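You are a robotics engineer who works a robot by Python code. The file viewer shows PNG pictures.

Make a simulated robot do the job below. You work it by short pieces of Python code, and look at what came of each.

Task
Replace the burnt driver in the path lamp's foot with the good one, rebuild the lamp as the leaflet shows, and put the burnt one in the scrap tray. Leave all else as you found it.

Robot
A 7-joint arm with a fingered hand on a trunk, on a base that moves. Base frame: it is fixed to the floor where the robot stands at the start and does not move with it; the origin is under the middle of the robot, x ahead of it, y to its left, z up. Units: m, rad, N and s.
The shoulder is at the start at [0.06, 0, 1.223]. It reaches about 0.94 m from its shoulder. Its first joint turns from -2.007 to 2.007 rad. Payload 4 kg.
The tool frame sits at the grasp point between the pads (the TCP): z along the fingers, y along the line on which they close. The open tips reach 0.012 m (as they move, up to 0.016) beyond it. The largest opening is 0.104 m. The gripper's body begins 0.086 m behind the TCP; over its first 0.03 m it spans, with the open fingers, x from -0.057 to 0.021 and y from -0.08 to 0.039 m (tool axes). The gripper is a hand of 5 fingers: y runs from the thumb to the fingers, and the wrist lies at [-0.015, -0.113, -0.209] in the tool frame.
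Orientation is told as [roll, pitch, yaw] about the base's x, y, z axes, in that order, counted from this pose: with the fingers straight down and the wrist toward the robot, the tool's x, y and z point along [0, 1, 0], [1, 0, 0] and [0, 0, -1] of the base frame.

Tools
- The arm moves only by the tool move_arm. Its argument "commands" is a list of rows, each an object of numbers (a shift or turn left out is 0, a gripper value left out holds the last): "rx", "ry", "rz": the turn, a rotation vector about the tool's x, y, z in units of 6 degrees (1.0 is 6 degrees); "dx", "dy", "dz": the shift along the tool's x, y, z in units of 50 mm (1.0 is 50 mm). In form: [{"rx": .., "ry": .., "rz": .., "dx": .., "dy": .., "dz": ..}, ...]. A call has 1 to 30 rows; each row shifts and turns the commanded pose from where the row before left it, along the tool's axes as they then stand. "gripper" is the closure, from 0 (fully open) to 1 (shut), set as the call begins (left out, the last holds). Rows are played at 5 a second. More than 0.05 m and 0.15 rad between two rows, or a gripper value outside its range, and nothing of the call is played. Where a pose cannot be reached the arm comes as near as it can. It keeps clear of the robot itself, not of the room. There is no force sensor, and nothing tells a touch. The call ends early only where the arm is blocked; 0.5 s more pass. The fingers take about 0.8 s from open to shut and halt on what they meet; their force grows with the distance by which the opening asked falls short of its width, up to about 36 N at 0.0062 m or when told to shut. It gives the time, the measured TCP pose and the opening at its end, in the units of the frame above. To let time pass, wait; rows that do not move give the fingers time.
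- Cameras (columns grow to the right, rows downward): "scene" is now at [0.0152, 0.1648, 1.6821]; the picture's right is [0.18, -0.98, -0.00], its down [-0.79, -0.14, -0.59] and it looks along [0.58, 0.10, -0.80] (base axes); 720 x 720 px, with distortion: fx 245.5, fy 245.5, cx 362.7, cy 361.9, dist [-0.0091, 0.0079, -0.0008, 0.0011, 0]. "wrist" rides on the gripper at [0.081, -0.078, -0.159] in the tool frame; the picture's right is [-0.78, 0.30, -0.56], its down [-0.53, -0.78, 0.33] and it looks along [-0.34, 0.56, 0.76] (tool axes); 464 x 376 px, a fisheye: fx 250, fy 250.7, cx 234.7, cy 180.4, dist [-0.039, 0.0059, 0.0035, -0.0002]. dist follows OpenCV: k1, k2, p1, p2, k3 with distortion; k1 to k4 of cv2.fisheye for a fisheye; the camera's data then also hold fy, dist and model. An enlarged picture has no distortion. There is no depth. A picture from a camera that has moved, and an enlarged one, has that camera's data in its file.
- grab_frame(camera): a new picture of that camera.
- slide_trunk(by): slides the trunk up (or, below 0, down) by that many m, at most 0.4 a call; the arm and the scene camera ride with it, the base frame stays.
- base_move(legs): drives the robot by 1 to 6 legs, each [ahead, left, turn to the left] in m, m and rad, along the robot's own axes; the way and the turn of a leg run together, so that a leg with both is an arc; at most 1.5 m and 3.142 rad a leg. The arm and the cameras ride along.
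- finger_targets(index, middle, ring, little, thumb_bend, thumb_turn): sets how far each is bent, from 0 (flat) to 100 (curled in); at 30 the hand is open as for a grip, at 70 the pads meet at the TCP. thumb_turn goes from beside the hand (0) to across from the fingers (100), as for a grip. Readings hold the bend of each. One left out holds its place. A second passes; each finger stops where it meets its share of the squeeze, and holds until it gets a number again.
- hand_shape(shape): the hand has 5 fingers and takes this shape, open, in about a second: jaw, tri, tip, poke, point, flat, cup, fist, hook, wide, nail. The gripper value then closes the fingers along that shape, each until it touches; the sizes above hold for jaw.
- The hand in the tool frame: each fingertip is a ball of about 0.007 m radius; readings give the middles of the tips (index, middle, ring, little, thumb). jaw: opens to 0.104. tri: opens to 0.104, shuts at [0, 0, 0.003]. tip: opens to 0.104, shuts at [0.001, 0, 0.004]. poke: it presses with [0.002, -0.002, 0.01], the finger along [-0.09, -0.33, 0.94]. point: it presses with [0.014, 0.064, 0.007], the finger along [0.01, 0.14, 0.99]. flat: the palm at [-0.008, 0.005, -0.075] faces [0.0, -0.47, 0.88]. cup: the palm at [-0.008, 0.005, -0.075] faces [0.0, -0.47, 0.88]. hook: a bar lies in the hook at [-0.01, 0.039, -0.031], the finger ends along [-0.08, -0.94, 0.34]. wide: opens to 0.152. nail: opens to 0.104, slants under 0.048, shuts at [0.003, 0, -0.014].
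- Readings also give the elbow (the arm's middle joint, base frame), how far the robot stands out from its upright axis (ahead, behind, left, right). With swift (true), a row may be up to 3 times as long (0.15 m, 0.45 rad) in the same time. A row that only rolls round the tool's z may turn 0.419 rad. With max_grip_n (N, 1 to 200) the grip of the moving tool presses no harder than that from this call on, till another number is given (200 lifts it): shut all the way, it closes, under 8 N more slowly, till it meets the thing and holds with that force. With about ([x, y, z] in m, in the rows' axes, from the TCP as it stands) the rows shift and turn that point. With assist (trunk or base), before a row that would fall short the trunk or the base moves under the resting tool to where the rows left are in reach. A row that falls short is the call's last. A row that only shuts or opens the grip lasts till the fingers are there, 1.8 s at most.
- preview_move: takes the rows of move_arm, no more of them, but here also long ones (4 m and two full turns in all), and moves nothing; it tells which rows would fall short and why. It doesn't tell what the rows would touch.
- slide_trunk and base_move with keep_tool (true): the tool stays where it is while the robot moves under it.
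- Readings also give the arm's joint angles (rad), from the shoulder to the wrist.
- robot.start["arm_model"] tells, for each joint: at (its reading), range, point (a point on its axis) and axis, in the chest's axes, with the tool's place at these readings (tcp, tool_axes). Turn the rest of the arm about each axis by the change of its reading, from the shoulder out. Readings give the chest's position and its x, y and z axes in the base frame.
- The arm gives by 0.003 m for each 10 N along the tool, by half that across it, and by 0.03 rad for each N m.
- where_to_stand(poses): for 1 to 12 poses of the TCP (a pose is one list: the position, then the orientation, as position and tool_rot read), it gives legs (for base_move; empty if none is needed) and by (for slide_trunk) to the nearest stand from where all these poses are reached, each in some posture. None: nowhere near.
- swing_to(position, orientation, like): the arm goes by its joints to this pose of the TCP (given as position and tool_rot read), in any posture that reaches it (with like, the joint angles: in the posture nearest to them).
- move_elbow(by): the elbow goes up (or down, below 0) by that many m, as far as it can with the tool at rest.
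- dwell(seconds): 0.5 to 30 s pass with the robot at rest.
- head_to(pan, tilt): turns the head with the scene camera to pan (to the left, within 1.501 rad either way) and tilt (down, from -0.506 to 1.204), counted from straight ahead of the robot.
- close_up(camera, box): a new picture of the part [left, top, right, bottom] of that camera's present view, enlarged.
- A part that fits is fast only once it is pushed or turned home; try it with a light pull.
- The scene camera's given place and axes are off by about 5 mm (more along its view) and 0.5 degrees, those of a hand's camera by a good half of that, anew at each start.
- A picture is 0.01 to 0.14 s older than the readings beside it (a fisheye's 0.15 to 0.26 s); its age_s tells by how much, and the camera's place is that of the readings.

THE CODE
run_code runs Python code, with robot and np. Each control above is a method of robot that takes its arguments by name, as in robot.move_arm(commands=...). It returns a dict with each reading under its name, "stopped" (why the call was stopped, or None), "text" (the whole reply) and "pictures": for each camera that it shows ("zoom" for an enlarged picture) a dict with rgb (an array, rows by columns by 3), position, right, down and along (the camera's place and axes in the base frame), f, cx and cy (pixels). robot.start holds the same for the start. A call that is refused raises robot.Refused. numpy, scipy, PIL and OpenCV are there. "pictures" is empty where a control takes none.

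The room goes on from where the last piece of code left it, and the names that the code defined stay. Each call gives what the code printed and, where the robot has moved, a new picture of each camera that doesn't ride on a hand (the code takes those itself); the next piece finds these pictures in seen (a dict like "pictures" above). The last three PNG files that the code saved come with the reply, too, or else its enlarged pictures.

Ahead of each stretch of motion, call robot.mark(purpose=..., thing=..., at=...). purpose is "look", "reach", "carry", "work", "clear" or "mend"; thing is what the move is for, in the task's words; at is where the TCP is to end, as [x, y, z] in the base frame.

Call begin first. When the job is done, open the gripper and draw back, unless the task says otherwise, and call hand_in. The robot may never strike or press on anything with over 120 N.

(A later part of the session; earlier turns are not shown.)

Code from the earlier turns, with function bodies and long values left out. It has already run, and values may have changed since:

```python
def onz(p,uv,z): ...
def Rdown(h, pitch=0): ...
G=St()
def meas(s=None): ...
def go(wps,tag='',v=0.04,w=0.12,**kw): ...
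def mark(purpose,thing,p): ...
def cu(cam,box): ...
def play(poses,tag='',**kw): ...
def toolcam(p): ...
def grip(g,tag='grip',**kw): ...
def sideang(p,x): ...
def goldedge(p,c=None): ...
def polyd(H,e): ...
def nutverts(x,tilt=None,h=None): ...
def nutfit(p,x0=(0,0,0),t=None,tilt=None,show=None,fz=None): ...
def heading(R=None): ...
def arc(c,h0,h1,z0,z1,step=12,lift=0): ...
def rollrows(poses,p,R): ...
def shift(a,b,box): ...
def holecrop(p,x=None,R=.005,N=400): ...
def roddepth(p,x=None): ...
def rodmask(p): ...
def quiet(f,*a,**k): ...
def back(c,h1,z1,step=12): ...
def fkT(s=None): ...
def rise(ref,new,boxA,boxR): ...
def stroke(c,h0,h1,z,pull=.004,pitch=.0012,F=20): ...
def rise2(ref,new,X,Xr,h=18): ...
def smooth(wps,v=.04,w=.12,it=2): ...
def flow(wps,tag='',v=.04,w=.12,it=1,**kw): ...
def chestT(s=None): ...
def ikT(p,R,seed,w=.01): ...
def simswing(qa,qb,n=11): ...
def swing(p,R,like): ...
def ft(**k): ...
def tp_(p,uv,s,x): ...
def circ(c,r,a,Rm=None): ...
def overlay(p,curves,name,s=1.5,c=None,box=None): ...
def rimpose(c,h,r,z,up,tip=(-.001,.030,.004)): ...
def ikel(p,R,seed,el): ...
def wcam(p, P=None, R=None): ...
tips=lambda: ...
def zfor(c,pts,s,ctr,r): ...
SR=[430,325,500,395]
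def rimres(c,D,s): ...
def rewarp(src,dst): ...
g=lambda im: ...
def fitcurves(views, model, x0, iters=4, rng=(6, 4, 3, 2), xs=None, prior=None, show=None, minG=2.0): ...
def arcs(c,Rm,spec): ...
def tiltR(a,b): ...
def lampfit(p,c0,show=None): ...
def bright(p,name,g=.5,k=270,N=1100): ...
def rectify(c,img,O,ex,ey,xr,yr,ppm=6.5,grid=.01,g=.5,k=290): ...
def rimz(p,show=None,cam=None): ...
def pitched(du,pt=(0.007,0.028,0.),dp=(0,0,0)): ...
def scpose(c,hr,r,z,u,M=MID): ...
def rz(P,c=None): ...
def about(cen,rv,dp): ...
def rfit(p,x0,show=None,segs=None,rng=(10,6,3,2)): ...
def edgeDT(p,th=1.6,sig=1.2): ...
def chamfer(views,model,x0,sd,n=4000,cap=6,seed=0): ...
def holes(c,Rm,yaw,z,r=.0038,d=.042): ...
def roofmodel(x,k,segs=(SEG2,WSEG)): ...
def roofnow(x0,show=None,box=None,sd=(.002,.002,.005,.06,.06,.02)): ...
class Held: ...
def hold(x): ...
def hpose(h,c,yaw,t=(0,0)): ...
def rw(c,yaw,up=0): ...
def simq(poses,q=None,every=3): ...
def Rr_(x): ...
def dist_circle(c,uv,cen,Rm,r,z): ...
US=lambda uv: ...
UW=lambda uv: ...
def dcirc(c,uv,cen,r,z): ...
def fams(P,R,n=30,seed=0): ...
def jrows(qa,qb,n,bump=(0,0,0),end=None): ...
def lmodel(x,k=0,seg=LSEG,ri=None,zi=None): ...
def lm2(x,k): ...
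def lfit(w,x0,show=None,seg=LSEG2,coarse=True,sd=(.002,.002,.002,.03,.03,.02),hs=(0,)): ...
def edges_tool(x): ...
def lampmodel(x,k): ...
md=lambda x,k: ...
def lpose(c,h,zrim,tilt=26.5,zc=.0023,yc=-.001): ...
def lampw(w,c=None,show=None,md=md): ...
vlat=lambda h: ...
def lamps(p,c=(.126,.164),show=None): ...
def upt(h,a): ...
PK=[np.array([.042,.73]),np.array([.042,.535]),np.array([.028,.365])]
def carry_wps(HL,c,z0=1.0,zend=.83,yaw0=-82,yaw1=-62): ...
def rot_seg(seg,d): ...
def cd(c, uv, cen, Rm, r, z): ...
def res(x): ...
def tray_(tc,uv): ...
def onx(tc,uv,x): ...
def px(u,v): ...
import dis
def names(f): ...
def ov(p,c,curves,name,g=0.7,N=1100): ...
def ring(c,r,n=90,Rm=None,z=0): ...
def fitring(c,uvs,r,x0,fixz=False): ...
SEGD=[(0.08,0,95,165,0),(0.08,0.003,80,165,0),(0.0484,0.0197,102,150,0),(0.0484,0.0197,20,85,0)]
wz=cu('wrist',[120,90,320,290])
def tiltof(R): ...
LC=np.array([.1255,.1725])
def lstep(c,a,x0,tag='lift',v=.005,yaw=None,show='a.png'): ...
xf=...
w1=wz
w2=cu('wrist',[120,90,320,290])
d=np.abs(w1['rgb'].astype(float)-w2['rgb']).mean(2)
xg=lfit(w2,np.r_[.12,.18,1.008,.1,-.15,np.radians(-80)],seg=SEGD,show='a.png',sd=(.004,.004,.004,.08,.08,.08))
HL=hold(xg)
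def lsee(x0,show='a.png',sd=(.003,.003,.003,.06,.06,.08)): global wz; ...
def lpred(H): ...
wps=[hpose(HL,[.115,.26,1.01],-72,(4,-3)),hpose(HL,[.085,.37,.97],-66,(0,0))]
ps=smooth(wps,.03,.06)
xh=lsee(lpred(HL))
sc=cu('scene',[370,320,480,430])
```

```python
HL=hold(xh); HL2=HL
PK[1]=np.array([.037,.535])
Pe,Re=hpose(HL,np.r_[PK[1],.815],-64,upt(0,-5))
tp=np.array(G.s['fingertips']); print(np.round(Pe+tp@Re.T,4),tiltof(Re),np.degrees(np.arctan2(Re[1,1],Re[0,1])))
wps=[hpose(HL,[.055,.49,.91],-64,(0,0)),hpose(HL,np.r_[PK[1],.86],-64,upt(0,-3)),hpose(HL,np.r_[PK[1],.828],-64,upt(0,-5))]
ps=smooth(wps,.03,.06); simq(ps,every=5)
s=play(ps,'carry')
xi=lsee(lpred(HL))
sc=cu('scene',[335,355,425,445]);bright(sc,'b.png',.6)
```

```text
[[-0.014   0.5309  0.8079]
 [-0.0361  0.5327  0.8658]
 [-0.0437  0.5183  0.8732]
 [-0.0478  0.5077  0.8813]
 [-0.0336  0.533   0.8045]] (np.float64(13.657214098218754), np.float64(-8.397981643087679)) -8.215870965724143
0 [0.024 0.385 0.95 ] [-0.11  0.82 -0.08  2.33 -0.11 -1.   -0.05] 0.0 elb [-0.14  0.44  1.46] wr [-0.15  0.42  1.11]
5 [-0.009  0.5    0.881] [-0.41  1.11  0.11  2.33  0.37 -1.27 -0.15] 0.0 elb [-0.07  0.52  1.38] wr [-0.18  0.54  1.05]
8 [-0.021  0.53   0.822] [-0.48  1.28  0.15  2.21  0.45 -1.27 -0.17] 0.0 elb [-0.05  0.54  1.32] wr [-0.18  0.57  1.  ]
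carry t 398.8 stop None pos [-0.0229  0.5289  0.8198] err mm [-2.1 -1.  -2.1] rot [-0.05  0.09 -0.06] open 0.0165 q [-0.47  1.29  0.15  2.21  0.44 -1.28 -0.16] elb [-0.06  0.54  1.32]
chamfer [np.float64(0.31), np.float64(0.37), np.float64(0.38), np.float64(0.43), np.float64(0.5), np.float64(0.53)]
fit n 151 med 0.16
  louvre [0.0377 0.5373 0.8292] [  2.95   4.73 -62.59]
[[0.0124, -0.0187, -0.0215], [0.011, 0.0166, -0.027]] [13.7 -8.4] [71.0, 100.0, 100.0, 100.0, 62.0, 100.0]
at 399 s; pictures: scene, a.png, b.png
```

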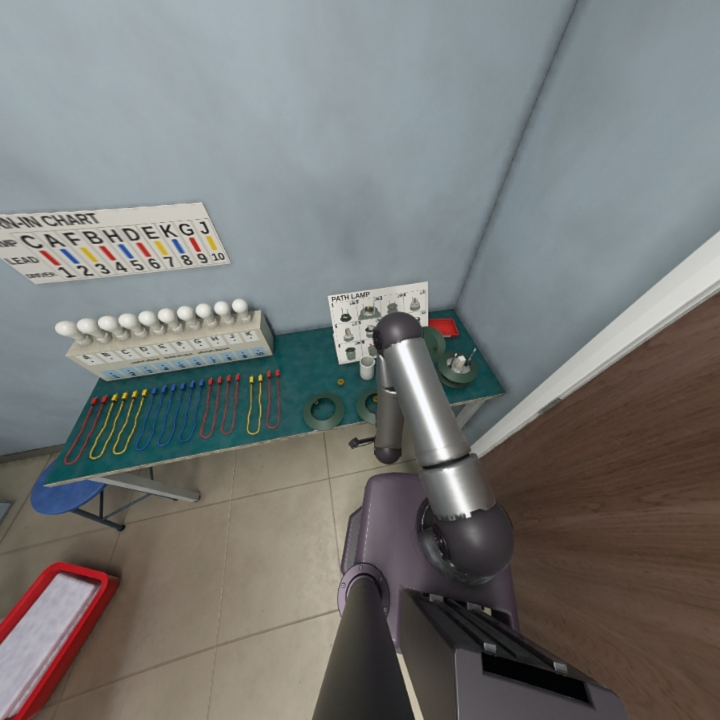

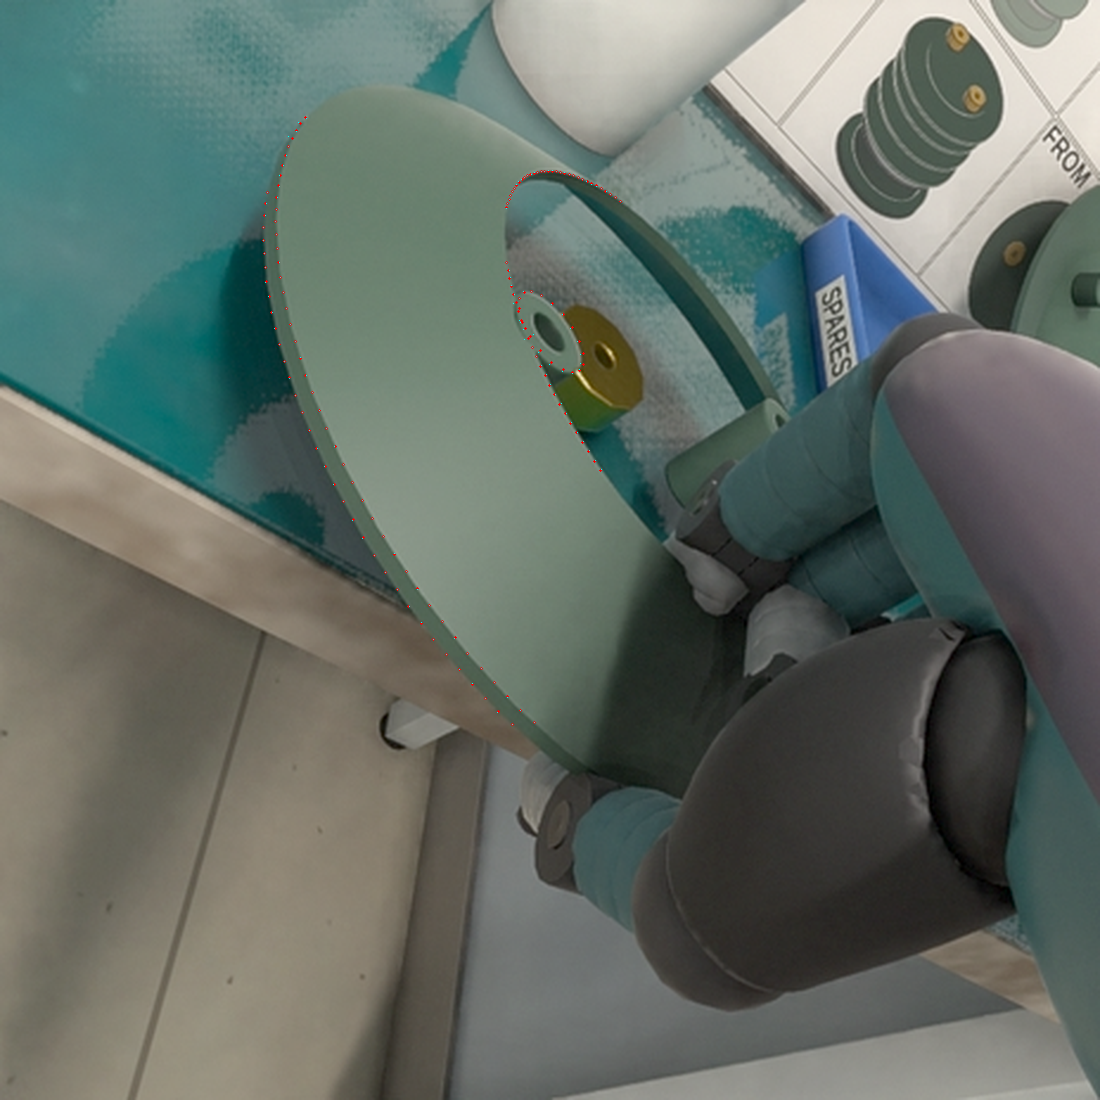

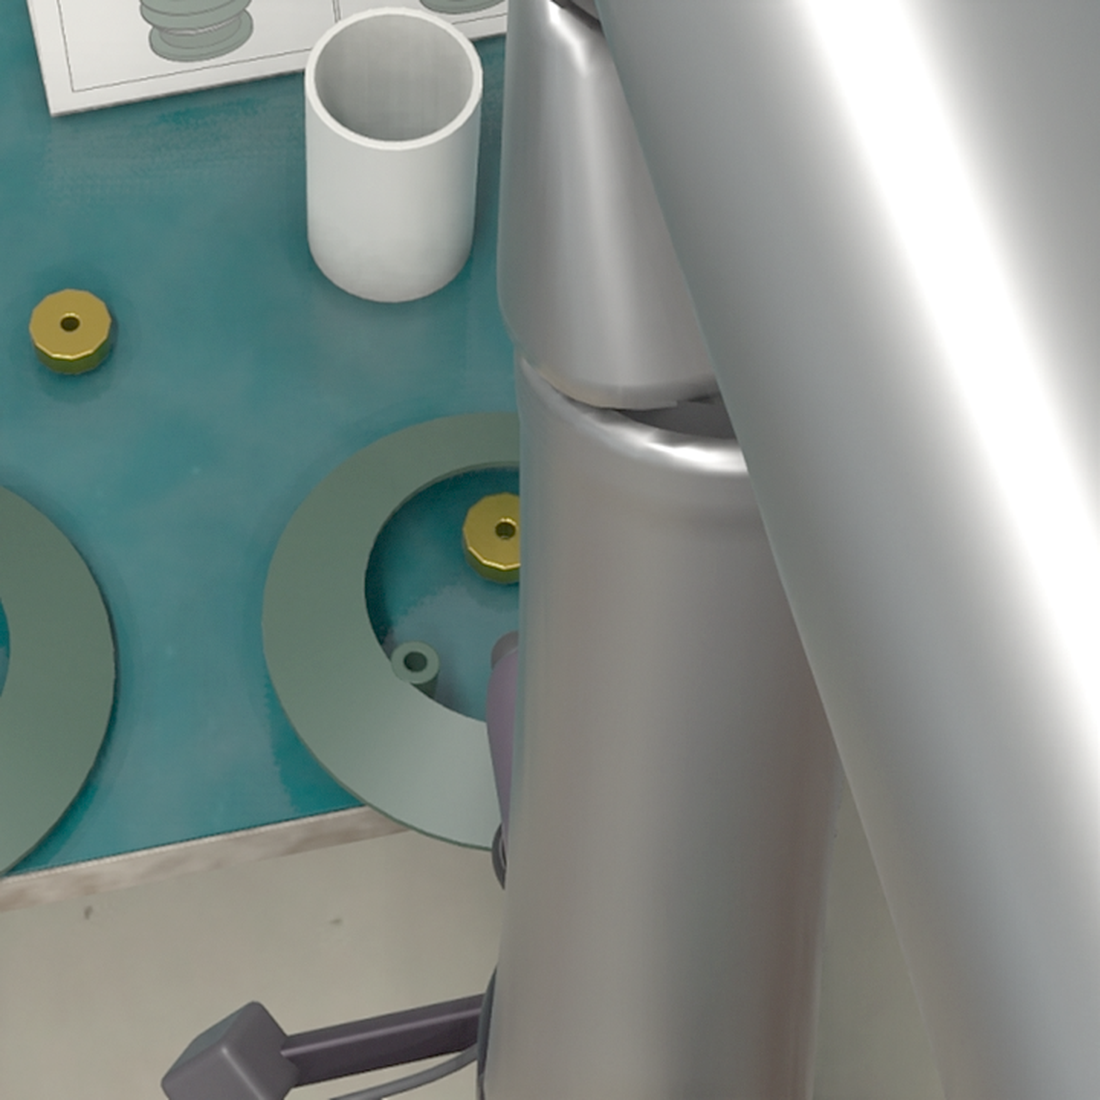

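```python
cw=wcam(wz)
print(onz(cw,px(0,388),.803),onz(cw,px(400,600),.803),onz(cw,px(605,353),.815))
HL=hold(xi)
Pe,Re=hpose(HL,np.r_[PK[1],.8155],-65,(0,4.5))
tp=np.array(G.s['fingertips']); print(np.round(Pe+tp@Re.T,4)[[0,4]],tiltof(Re))
```

```text
[-0.0027  0.6325  0.803 ] [-0.0017  0.5612  0.803 ] [0.0831 0.5258 0.815 ]
[[-0.0149  0.5303  0.8073]
 [-0.0332  0.5333  0.8035]] (np.float64(14.31074828044897), np.float64(-11.445082995497243))
at 399 s; pictures: none, as the robot has not moved
```

```python
s=go([(Pe,Re)],'set down',v=.006,w=.03)
xi=lsee(lpred(HL),show='b.png')
mark('clear','second louvre',Pe+[-.015,0,.07])
s=grip(.45)
xj=lsee(np.r_[PK[1],.811,0,0,np.radians(-64)])
```

```text
set down t 400.1 stop None pos [-0.0228  0.5275  0.8081] err mm [-1.  -2.1 -0.3] rot [ 0.   -0.07 -0.13] open 0.0146 q [-0.51  1.33  0.17  2.17  0.55 -1.3  -0.2 ] elb [-0.05  0.55  1.31]
chamfer [np.float64(0.33), np.float64(0.42), np.float64(0.49), np.float64(0.57), np.float64(0.69), np.float64(0.73)]
fit n 148 med 0.19
  louvre [0.0374 0.534  0.8156] [ -0.37   4.18 -65.43]
[[0.0105, -0.0183, -0.0206], [0.0095, 0.0169, -0.0264]] [ 14.3 -11.4] [70.0, 100.0, 100.0, 100.0, 63.0, 100.0]
grip t 401.9 stop None pos [-0.0228  0.5279  0.8077] err mm [-1.  -1.7 -0.7] rot [-0.01  0.16 -0.26] open 0.057 q [-0.51  1.33  0.17  2.16  0.55 -1.3  -0.2 ] elb [-0.05  0.55  1.31]
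   tips [[-0.0011, 0.0345, 0.0044], [-0.0083, -0.0042, -0.0485], [-0.025, -0.0063, -0.0555], [-0.037, -0.0082, -0.0614], [-0.0002, -0.0373, 0.003]] [48.0, 93.0, 95.0, 96.0, 48.0, 100.0]
chamfer [np.float64(0.37), np.float64(0.4), np.float64(0.44), np.float64(0.5), np.float64(0.51), np.float64(0.66)]
fit n 149 med 0.2
  louvre [0.035  0.5313 0.8104] [ -0.82   1.35 -68.2 ]
[[0.0091, -0.0226, -0.0117], [0.0078, 0.0123, -0.0192]] [ 14.3 -11.4] [48.0, 93.0, 95.0, 96.0, 48.0, 100.0]
at 403 s; pictures: scene, b.png, a.png
```

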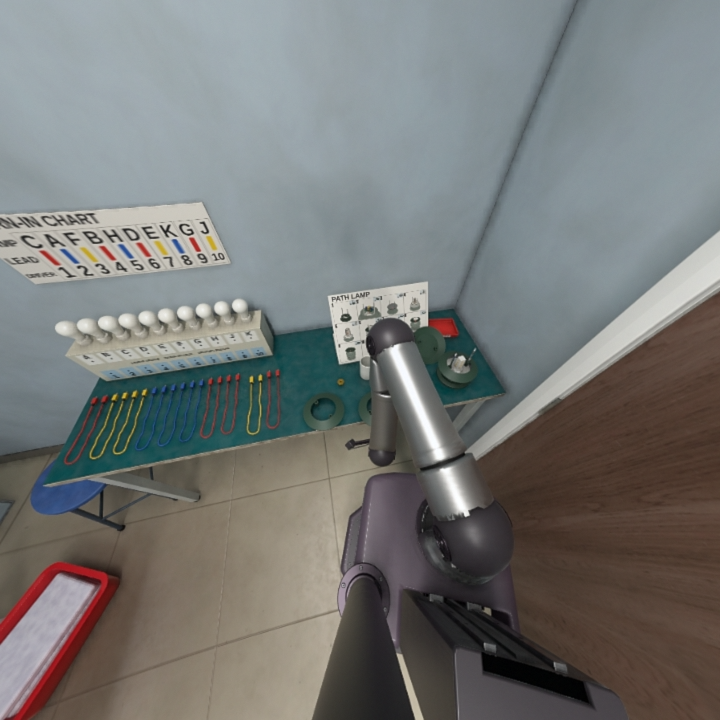

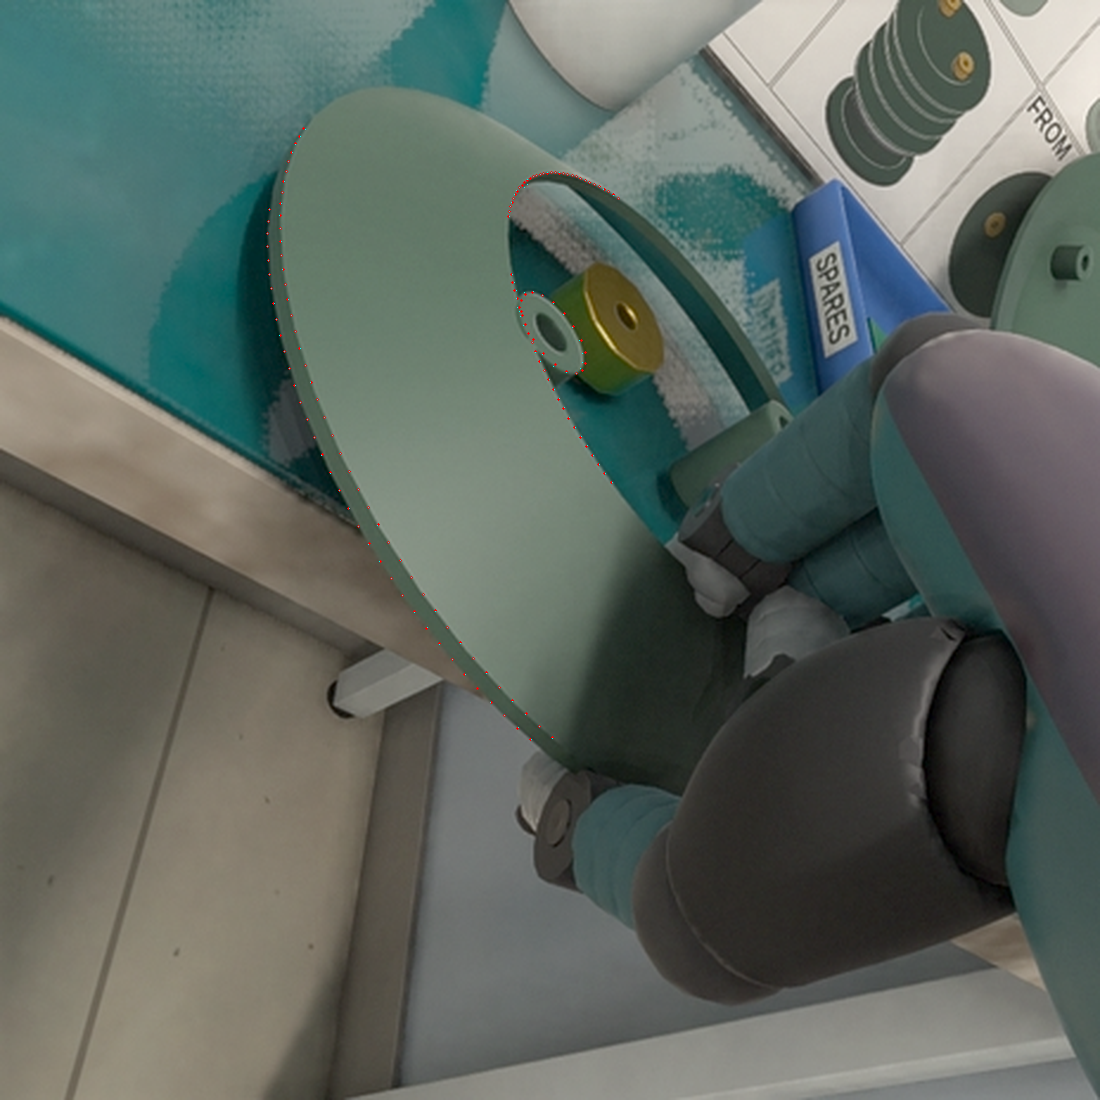

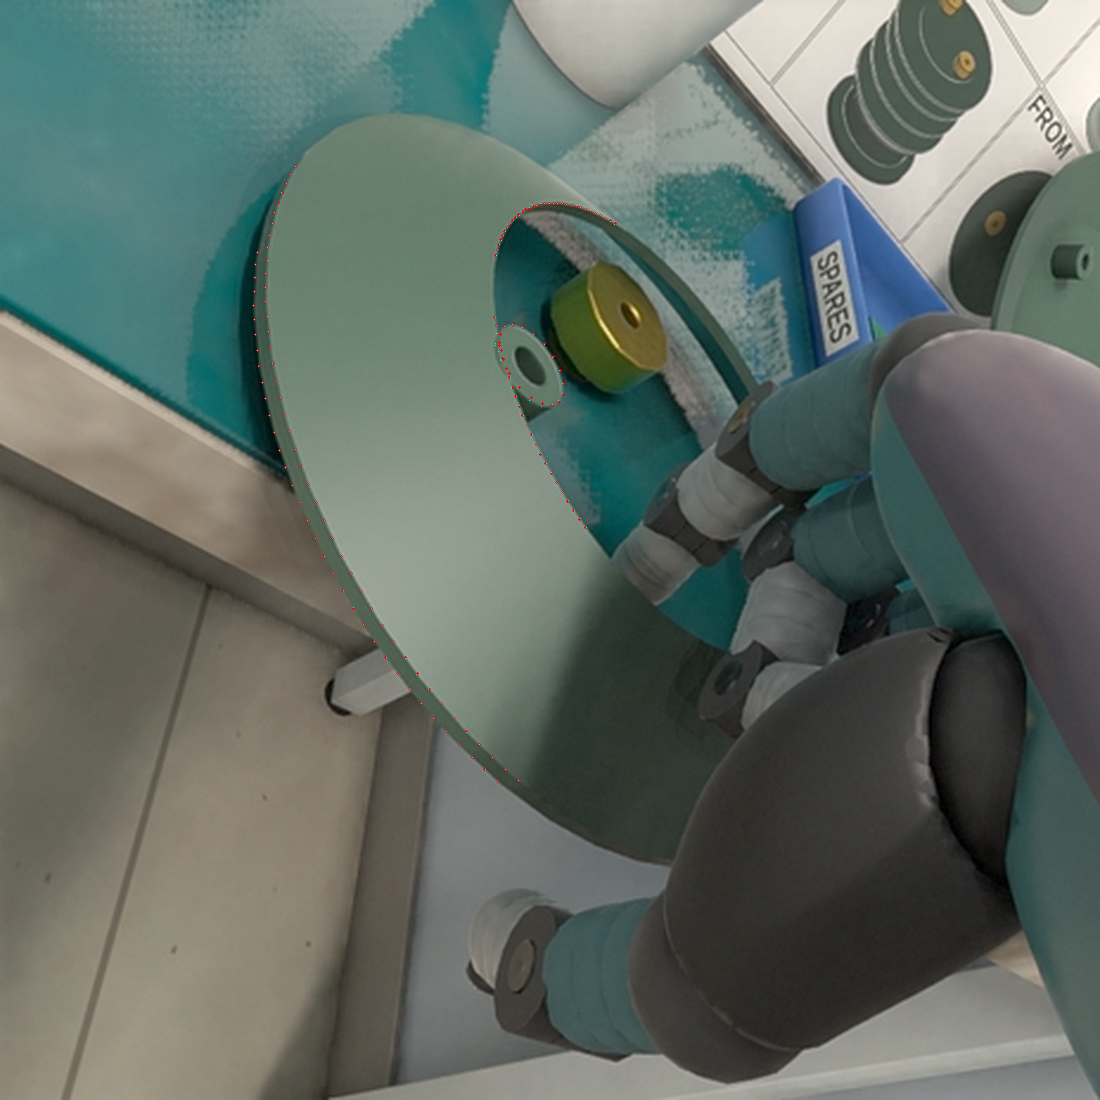

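```python
L2X=xj.copy()
P0,R0=G.p.copy(),G.R.copy()
LC=np.array([.1263,.1722])
Pg,Rg=lpose(LC,-20,.8595,17,-.0115,.001)
wps=[(P0-R0[:,2]*.035,R0),(P0-R0[:,2]*.06+[0,-.02,0],R0),(np.array([.0,.30,.925]),Rdown(-14,16)),(Pg+[-.012,.005,.055],Rg),(Pg+[-.002,0,.035],Rg)]
ps=smooth(wps,.04,.1)
s=play(ps[:3],'draw back') if False else None
mark('reach','lowest louvre',Pg)
s=play(ps,'to louvre 1')
wz=cu('wrist',[120,90,320,290])
xa=lfit(wz,np.r_[LC,.8595,0,0,np.radians(-83.3)],show='a.png',seg=SEGD)
sc=cu('scene',[290,310,510,450]); bright(sc,'b.png',.8)
```

```text
to louvre 1 t 405.7 stop None pos [0.0648 0.1871 0.8965] err mm [-2.6 -3.   2.4] rot [-12.84  -9.39 -14.45] open 0.0569 q [ 0.02  1.17 -0.23  1.92  0.1  -1.1   0.08] elb [-0.09  0.38  1.36]
chamfer [np.float64(0.4), np.float64(0.41), np.float64(0.41), np.float64(0.44), np.float64(0.44), np.float64(0.54)]
fit n 141 med 0.12
  louvre [0.129  0.173  0.8587] [ -0.63  -0.31 -83.32]
at 406 s; pictures: scene, a.png, b.png
```

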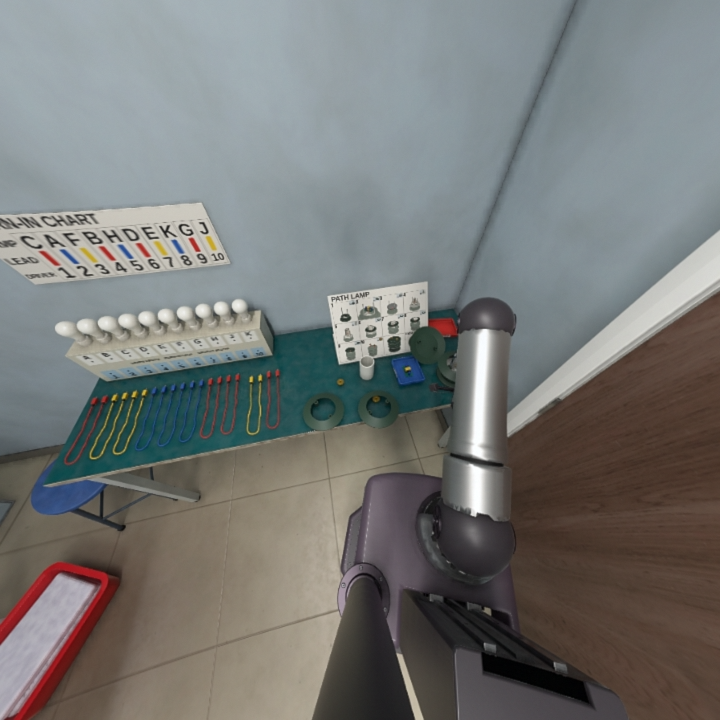

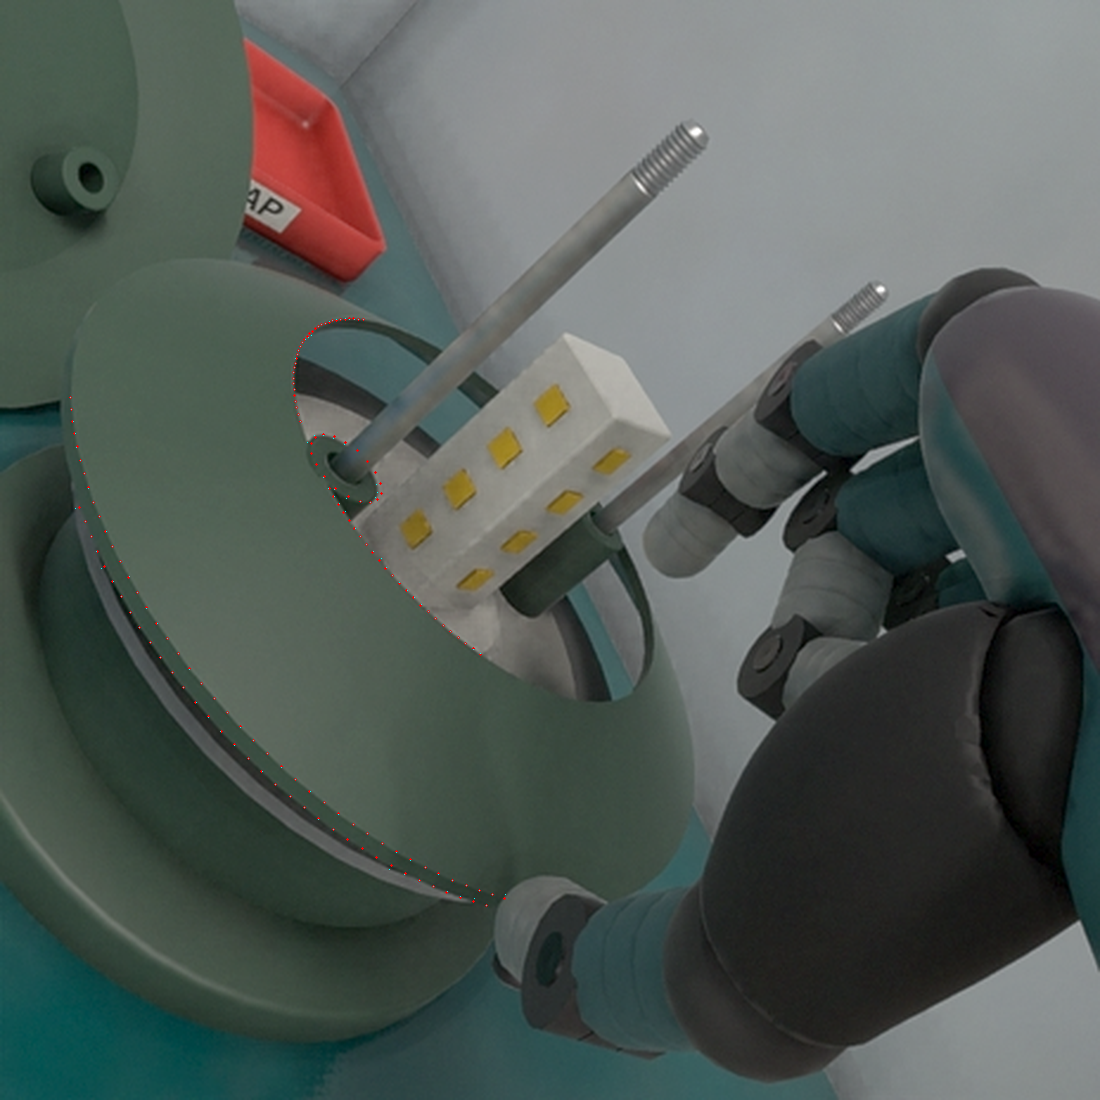

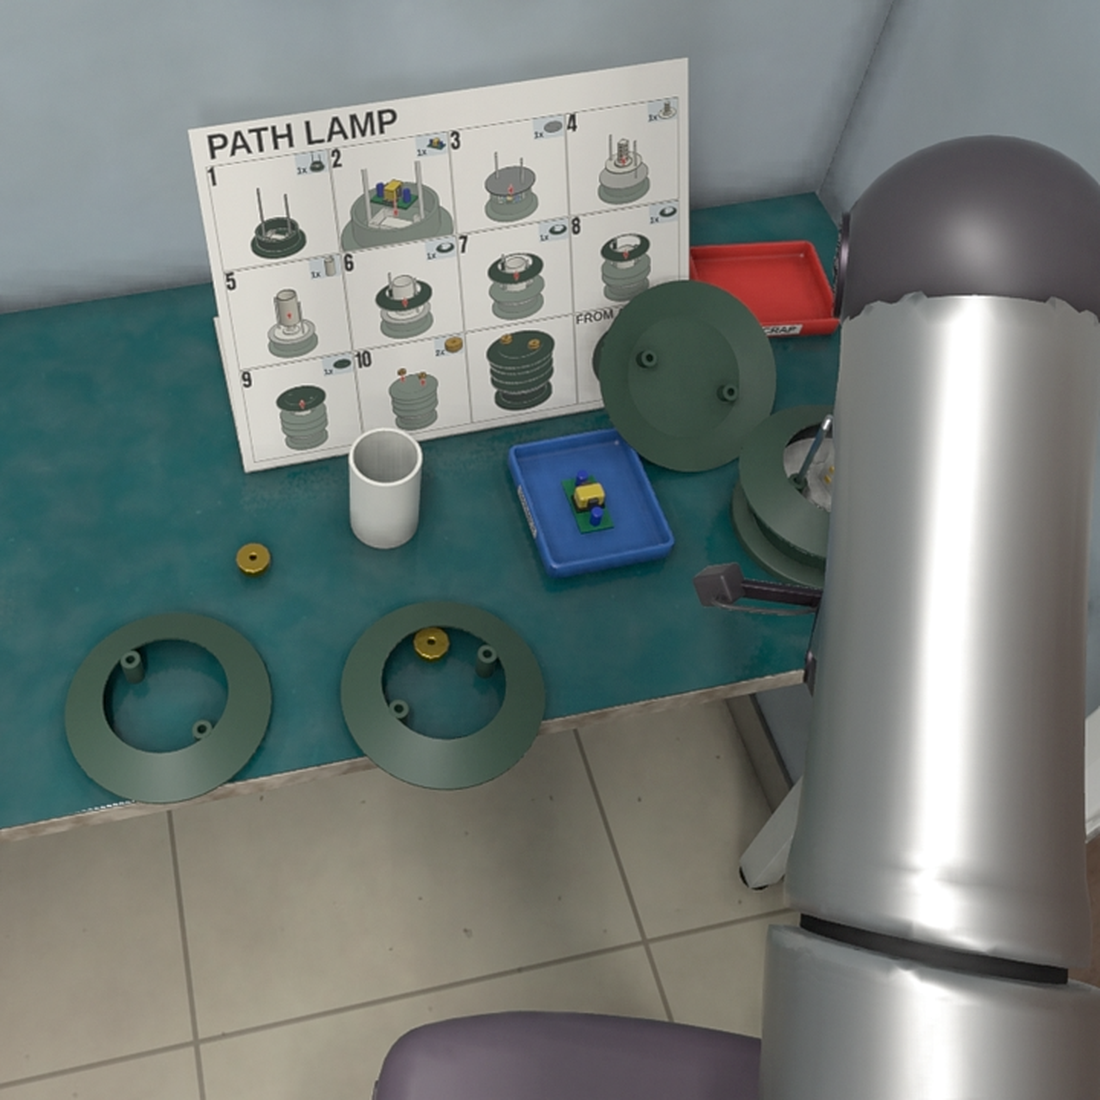

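```python
import types
mine=['P0','R0','P1','R1','U','Ui','k','pts','tc','TC','Rt','Pt','LC','LY','d','w1','w2','ok','sc','cw','r','tp','Pe','Re','px','ring','ov','s1','w','wz','xt','ps','wps','Pg','Rg','t','z','n','f','names','HL','HL2','TUBE','xa','xb','xc','xd','xe','xf','xg','xh','xi','xj','s','uv','x']
def gl(c):
    out=set(i.argval for i in dis.get_instructions(c) if i.opname in('LOAD_GLOBAL','LOAD_NAME'))
    for k_ in c.co_consts:
        if hasattr(k_,'co_code'): out|=gl(k_)
    return out
USED={}
for n_,f_ in list(globals().items()):
    if isinstance(f_,types.FunctionType) and f_.__globals__ is globals():
        for g_ in gl(f_.__code__): USED.setdefault(g_,[]).append(n_)
print({m:USED[m] for m in mine if m in USED})
print(sorted(k_ for k_ in USED if not callable(globals().get(k_,len)) and not isinstance(globals().get(k_),types.ModuleType)))
print(G.R,tiltof(G.R),G.s['tool_rot'],R0)
```

```text
{'R0': ['Rtool', 'Rdown', 'rpy'], 'U': ['dist_circle'], 'k': ['px'], 'LC': ['rz', 'rimres', 'rimz'], 'LY': ['lstep'], 'sc': ['fitco', 'add', 'nutpose', 'nutworld', 'tp_', 'zfor', 'rimres'], 'px': ['fitring'], 'wz': ['lsee'], 'HL': ['lstep']}
['AM', 'BIAS', 'C0', 'CAL', 'G', 'HAND', 'HL', 'HR', 'HRF', 'JA', 'JP', 'LC', 'LH', 'LW', 'LY', 'MP', 'MR', 'NH', 'NR', 'OBS', 'PTS', 'QL', 'R0', 'ROOF_S', 'RT', 'SEGD', 'SR', 'TB', 'U', 'VN', 'cS', 'cW', 'hR', 'k', 'kS', 'kW', 'q0', 'robot', 'sc', 'wz']
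[[ 0.5751  0.7343  0.3607]
 [ 0.8082 -0.4416 -0.3896]
 [-0.1268  0.5156 -0.8474]] (np.float64(31.037762674125158), np.float64(-7.284664197314341)) [-0.143, -0.541, 0.229] [[ 0.2153  0.955   0.2038]
 [ 0.9562 -0.1638 -0.2427]
 [-0.1984  0.2472 -0.9484]]
at 406 s; pictures: none, as the robot has not moved
```

```python
R0=np.array([[0,1,0],[1,0,0],[0,0,-1.]])
def px(u,v,k_=464/1100): return ((u+.5)*k_-.5,(v+.5)*k_-.5)
m=meas(G.s); print(m[0],G.p); print(np.round(m[1],3)); print(np.round(G.R,3)); print(np.round(Rdown(-20,20),3))
PROT={n_:np.array(globals()[n_]).copy() for n_ in ['R0','RT','C0','JA','JP','QL','q0','MP','MR'] if isinstance(globals()[n_],(np.ndarray,list))}
def chk():
    for n_,v_ in PROT.items(): assert np.array_equal(np.array(globals()[n_]),v_),n_
_play=play
def play(poses,tag='',**kw):
    chk(); return _play(poses,tag,**kw)
print(list(PROT))
Pg,Rg=lpose(xa[:2],-20,xa[2],17,-.0115,.001); print(Pg)
```

```text
[0.0648 0.1871 0.8965] [0.0674 0.1901 0.8941]
[[ 0.575  0.733  0.362]
 [ 0.809 -0.444 -0.386]
 [-0.122  0.515 -0.848]]
[[ 0.575  0.734  0.361]
 [ 0.808 -0.442 -0.39 ]
 [-0.127  0.516 -0.847]]
[[ 0.342  0.883  0.321]
 [ 0.94  -0.321 -0.117]
 [ 0.     0.342 -0.94 ]]
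['R0', 'RT', 'C0', 'JA', 'JP', 'QL', 'q0', 'MP', 'MR']
[0.0709 0.1941 0.8573]
at 406 s; pictures: none, as the robot has not moved
```

```python
s=go([(Pg+[-.001,0,.016],Rg),(Pg,Rg)],'down',v=.012,w=.08)
wz=cu('wrist',[120,90,320,290])
xb=lfit(wz,xa,show='a.png',seg=SEGD)
print(edges_tool(xb))
```

```text
down t 408.6 stop None pos [0.0704 0.1934 0.8569] err mm [-0.5 -0.7 -0.4] rot [-0.24 -0.18  0.  ] open 0.0595 q [ 0.19  1.17 -0.2   1.77 -0.48 -0.82  0.32] elb [-0.12  0.33  1.36]
chamfer [np.float64(0.4), np.float64(0.4), np.float64(0.41), np.float64(0.41), np.float64(0.41), np.float64(0.43)]
fit n 148 med 0.15
  louvre [0.1255 0.1724 0.8618] [ -0.14  -0.07 -83.27]
[[-0.0017 -0.0191 -0.0103]
 [-0.0017 -0.0182 -0.0132]
 [-0.0017  0.016  -0.0171]
 [-0.0017  0.0169 -0.02  ]]
at 409 s; pictures: scene, a.png
```

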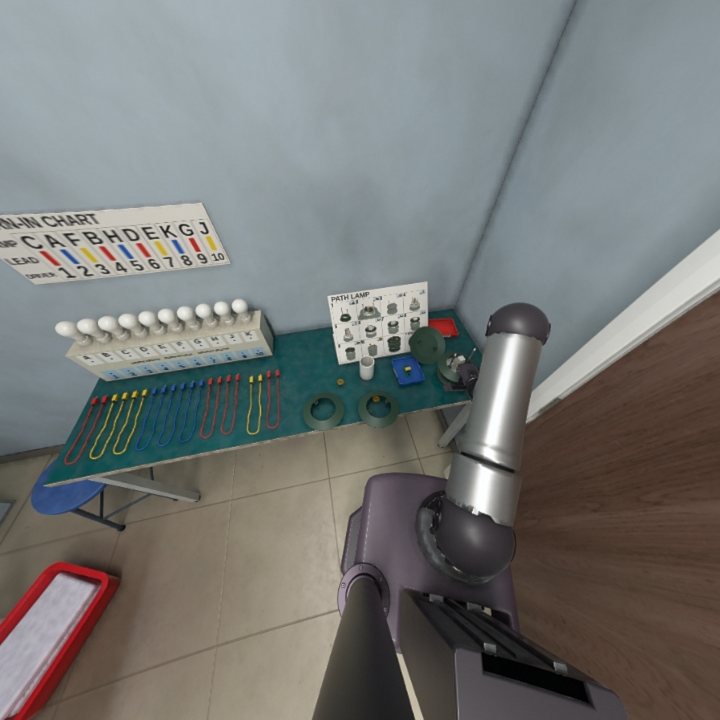

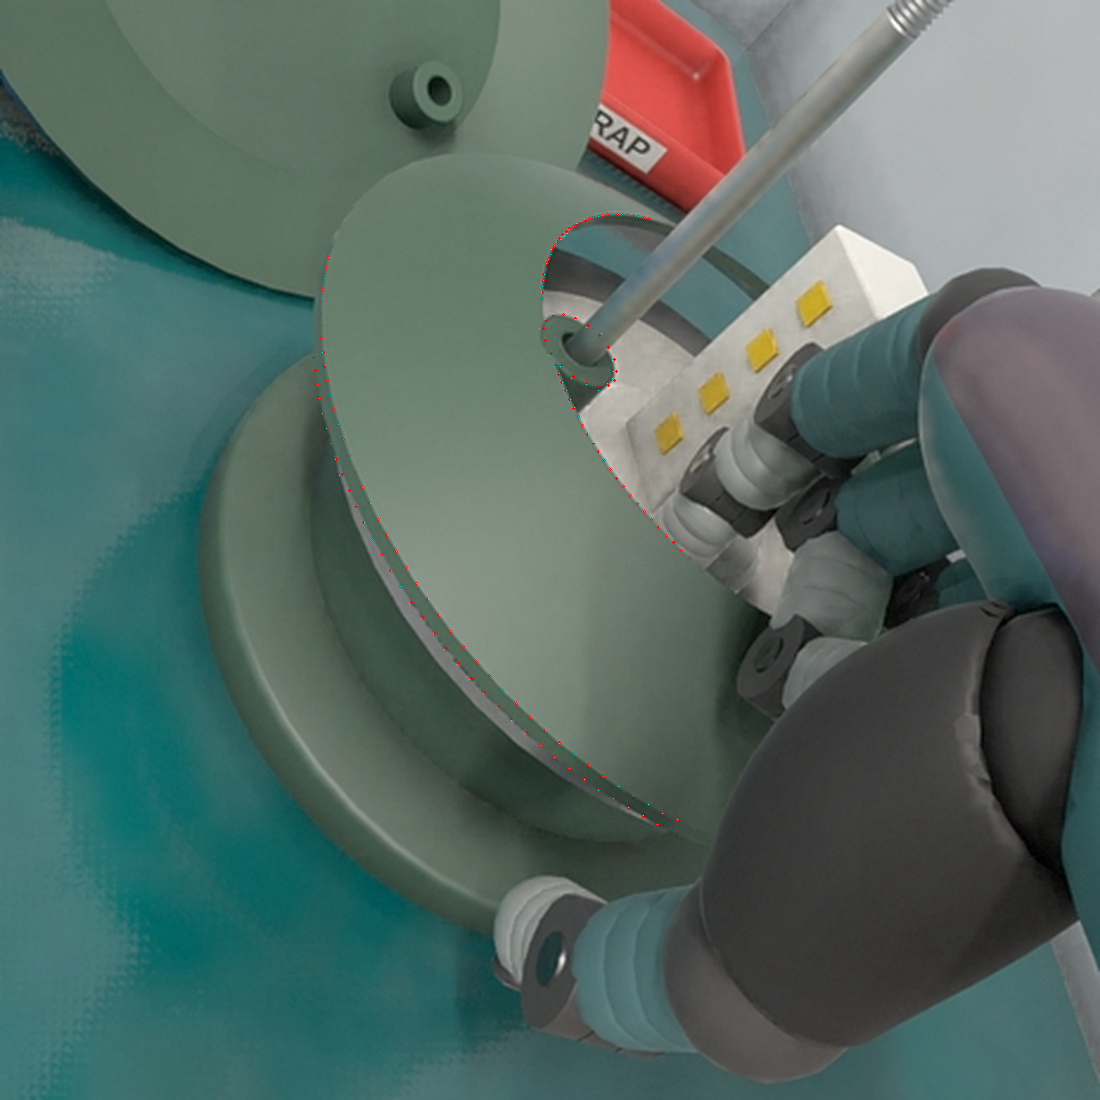

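```python
Pg,Rg=lpose(xb[:2],-20,xb[2],17,-.0118,.0008)
s=go([(Pg,Rg)],'centre',gripper=.62)
s=grip(1.0,max_grip_n=12)
wz=cu('wrist',[120,90,320,290])
xc=lfit(wz,xb,seg=SEGD,show='a.png'); print(edges_tool(xc))
sv=cu('scene',SR); bright(sv,'b.png',.6)
```

```text
centre t 410.2 stop None pos [0.0676 0.1925 0.8596] err mm [-0.1 -0.9 -0.5] rot [-0.2   0.24  0.02] open 0.0367 q [ 0.19  1.16 -0.2   1.78 -0.5  -0.82  0.32] elb [-0.12  0.33  1.36]
grip t 411.9 stop None pos [0.0679 0.1923 0.8592] err mm [ 0.2 -1.2 -0.9] rot [-0.06  0.31 -0.06] open 0.0192 q [ 0.19  1.16 -0.2   1.78 -0.5  -0.82  0.32] elb [-0.12  0.33  1.36]
   tips [[0.0005, 0.0119, 0.0018], [-0.0078, -0.0035, -0.0531], [-0.0249, -0.0073, -0.0611], [-0.036, -0.0071, -0.0658], [0.0009, -0.0158, 0.0022]] [68.0, 97.0, 99.0, 100.0, 62.0, 100.0]
chamfer [np.float64(0.56), np.float64(0.56), np.float64(0.57), np.float64(0.58), np.float64(0.58), np.float64(0.58)]
fit n 135 med 0.15
  louvre [0.1238 0.1723 0.8635] [ -0.69   2.59 -82.86]
[[-0.0006 -0.0172 -0.0121]
 [-0.0005 -0.0162 -0.0149]
 [-0.0002  0.0181 -0.0174]
 [-0.0001  0.0191 -0.0203]]
at 412 s; pictures: scene, a.png, b.png
```

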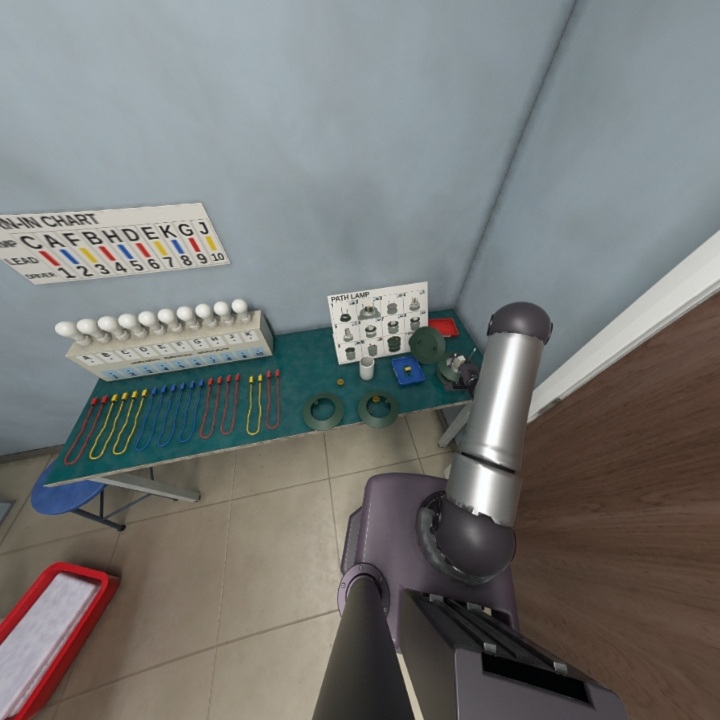

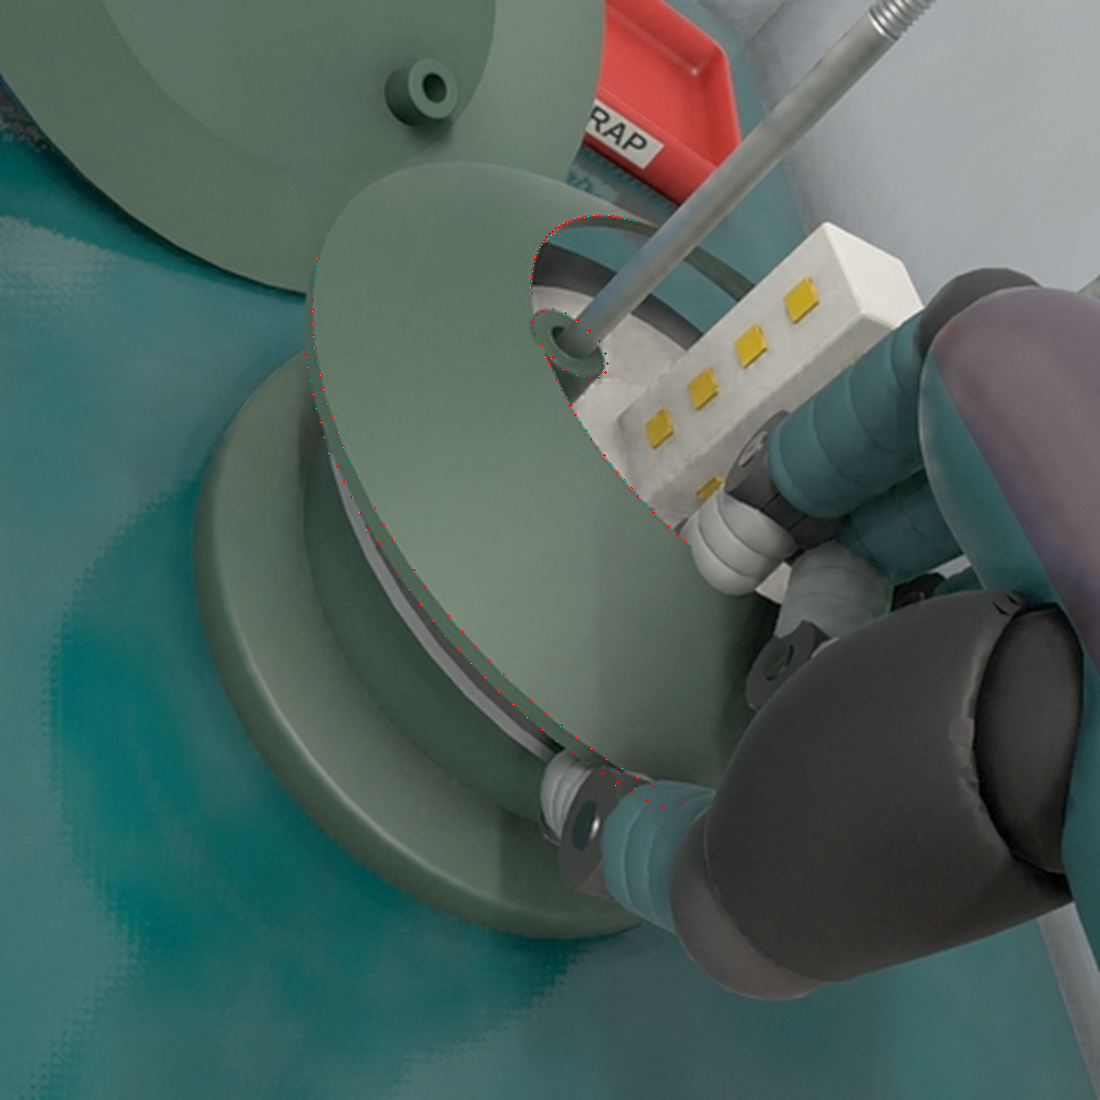

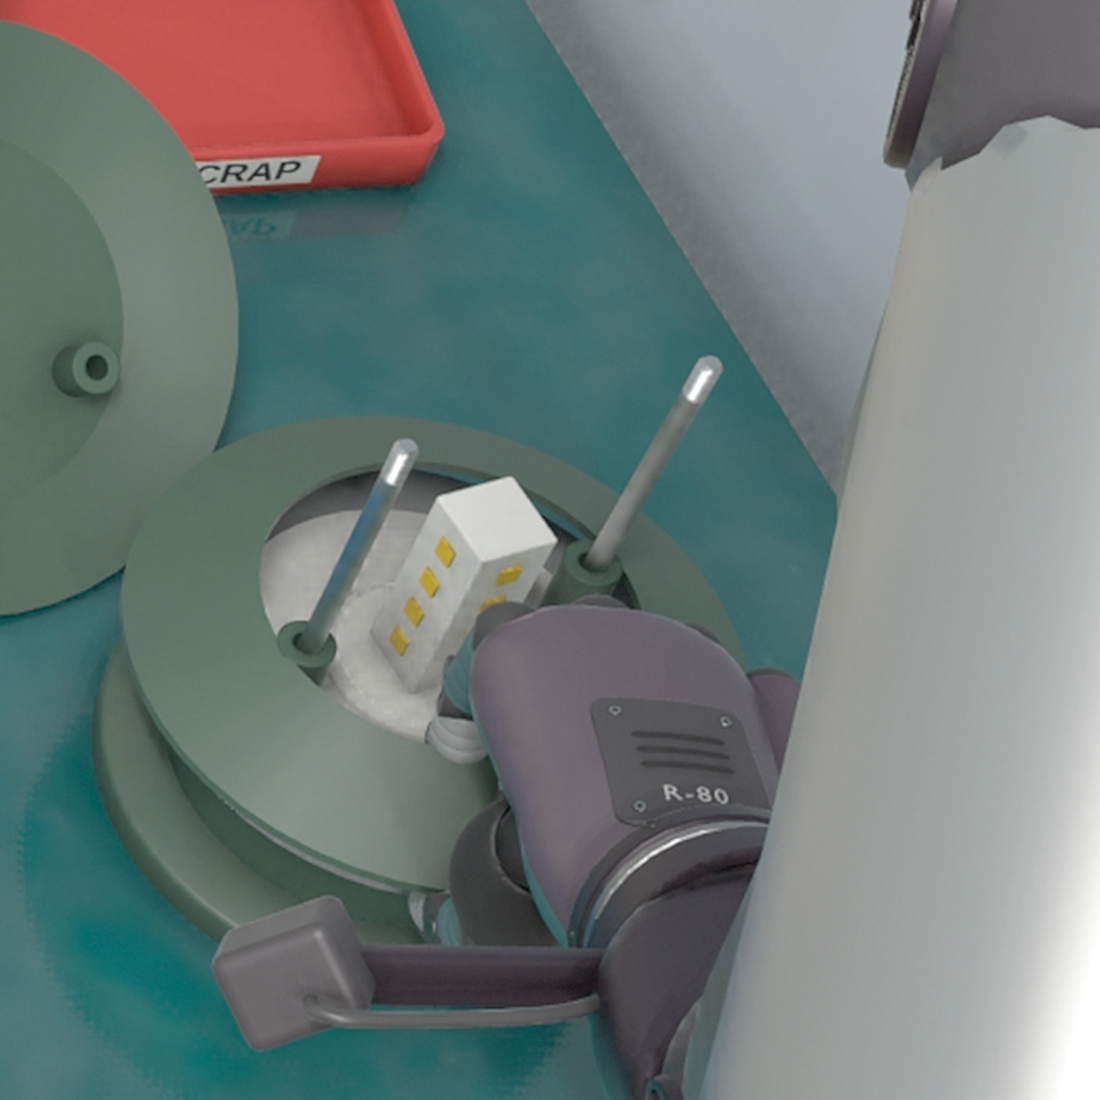

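```python
HL=hold(xc); LY=-83.0; LC=np.array([.1252,.1724])
mark('carry','lowest louvre',[-.03,.365,.81])
xd=lstep(np.r_[LC+[-.001,0],.874],4.5,xc)
print(G.s['fingertips'],G.s['bend'])
sv=cu('scene',SR); bright(sv,'b.png',.6)
```

```text
lift t 413.4 stop None pos [0.0688 0.1923 0.8626] err mm [-0.1 -1.1 -1. ] rot [ 0.31  0.71 -0.13] open 0.02 q [ 0.22  1.2  -0.19  1.79 -0.46 -0.97  0.29] elb [-0.12  0.32  1.35]
chamfer [np.float64(0.52), np.float64(0.53), np.float64(0.57), np.float64(0.66), np.float64(0.81), np.float64(1.0)]
fit n 139 med 0.13
  louvre [0.1236 0.1726 0.8688] [ -1.81   1.92 -82.95]
[[ 0.0003 -0.0169 -0.0149]
 [ 0.001   0.0187 -0.0167]] (np.float64(23.687027762507633), np.float64(1.5355806255828752))
[[0.0017, 0.0124, 0.0027], [-0.0079, -0.0027, -0.058], [-0.0245, -0.0058, -0.0665], [-0.037, -0.0061, -0.0699], [0.0007, -0.0136, 0.0009]] [67.0, 100.0, 100.0, 100.0, 62.0, 100.0]
at 413 s; pictures: scene, a.png, b.png
```

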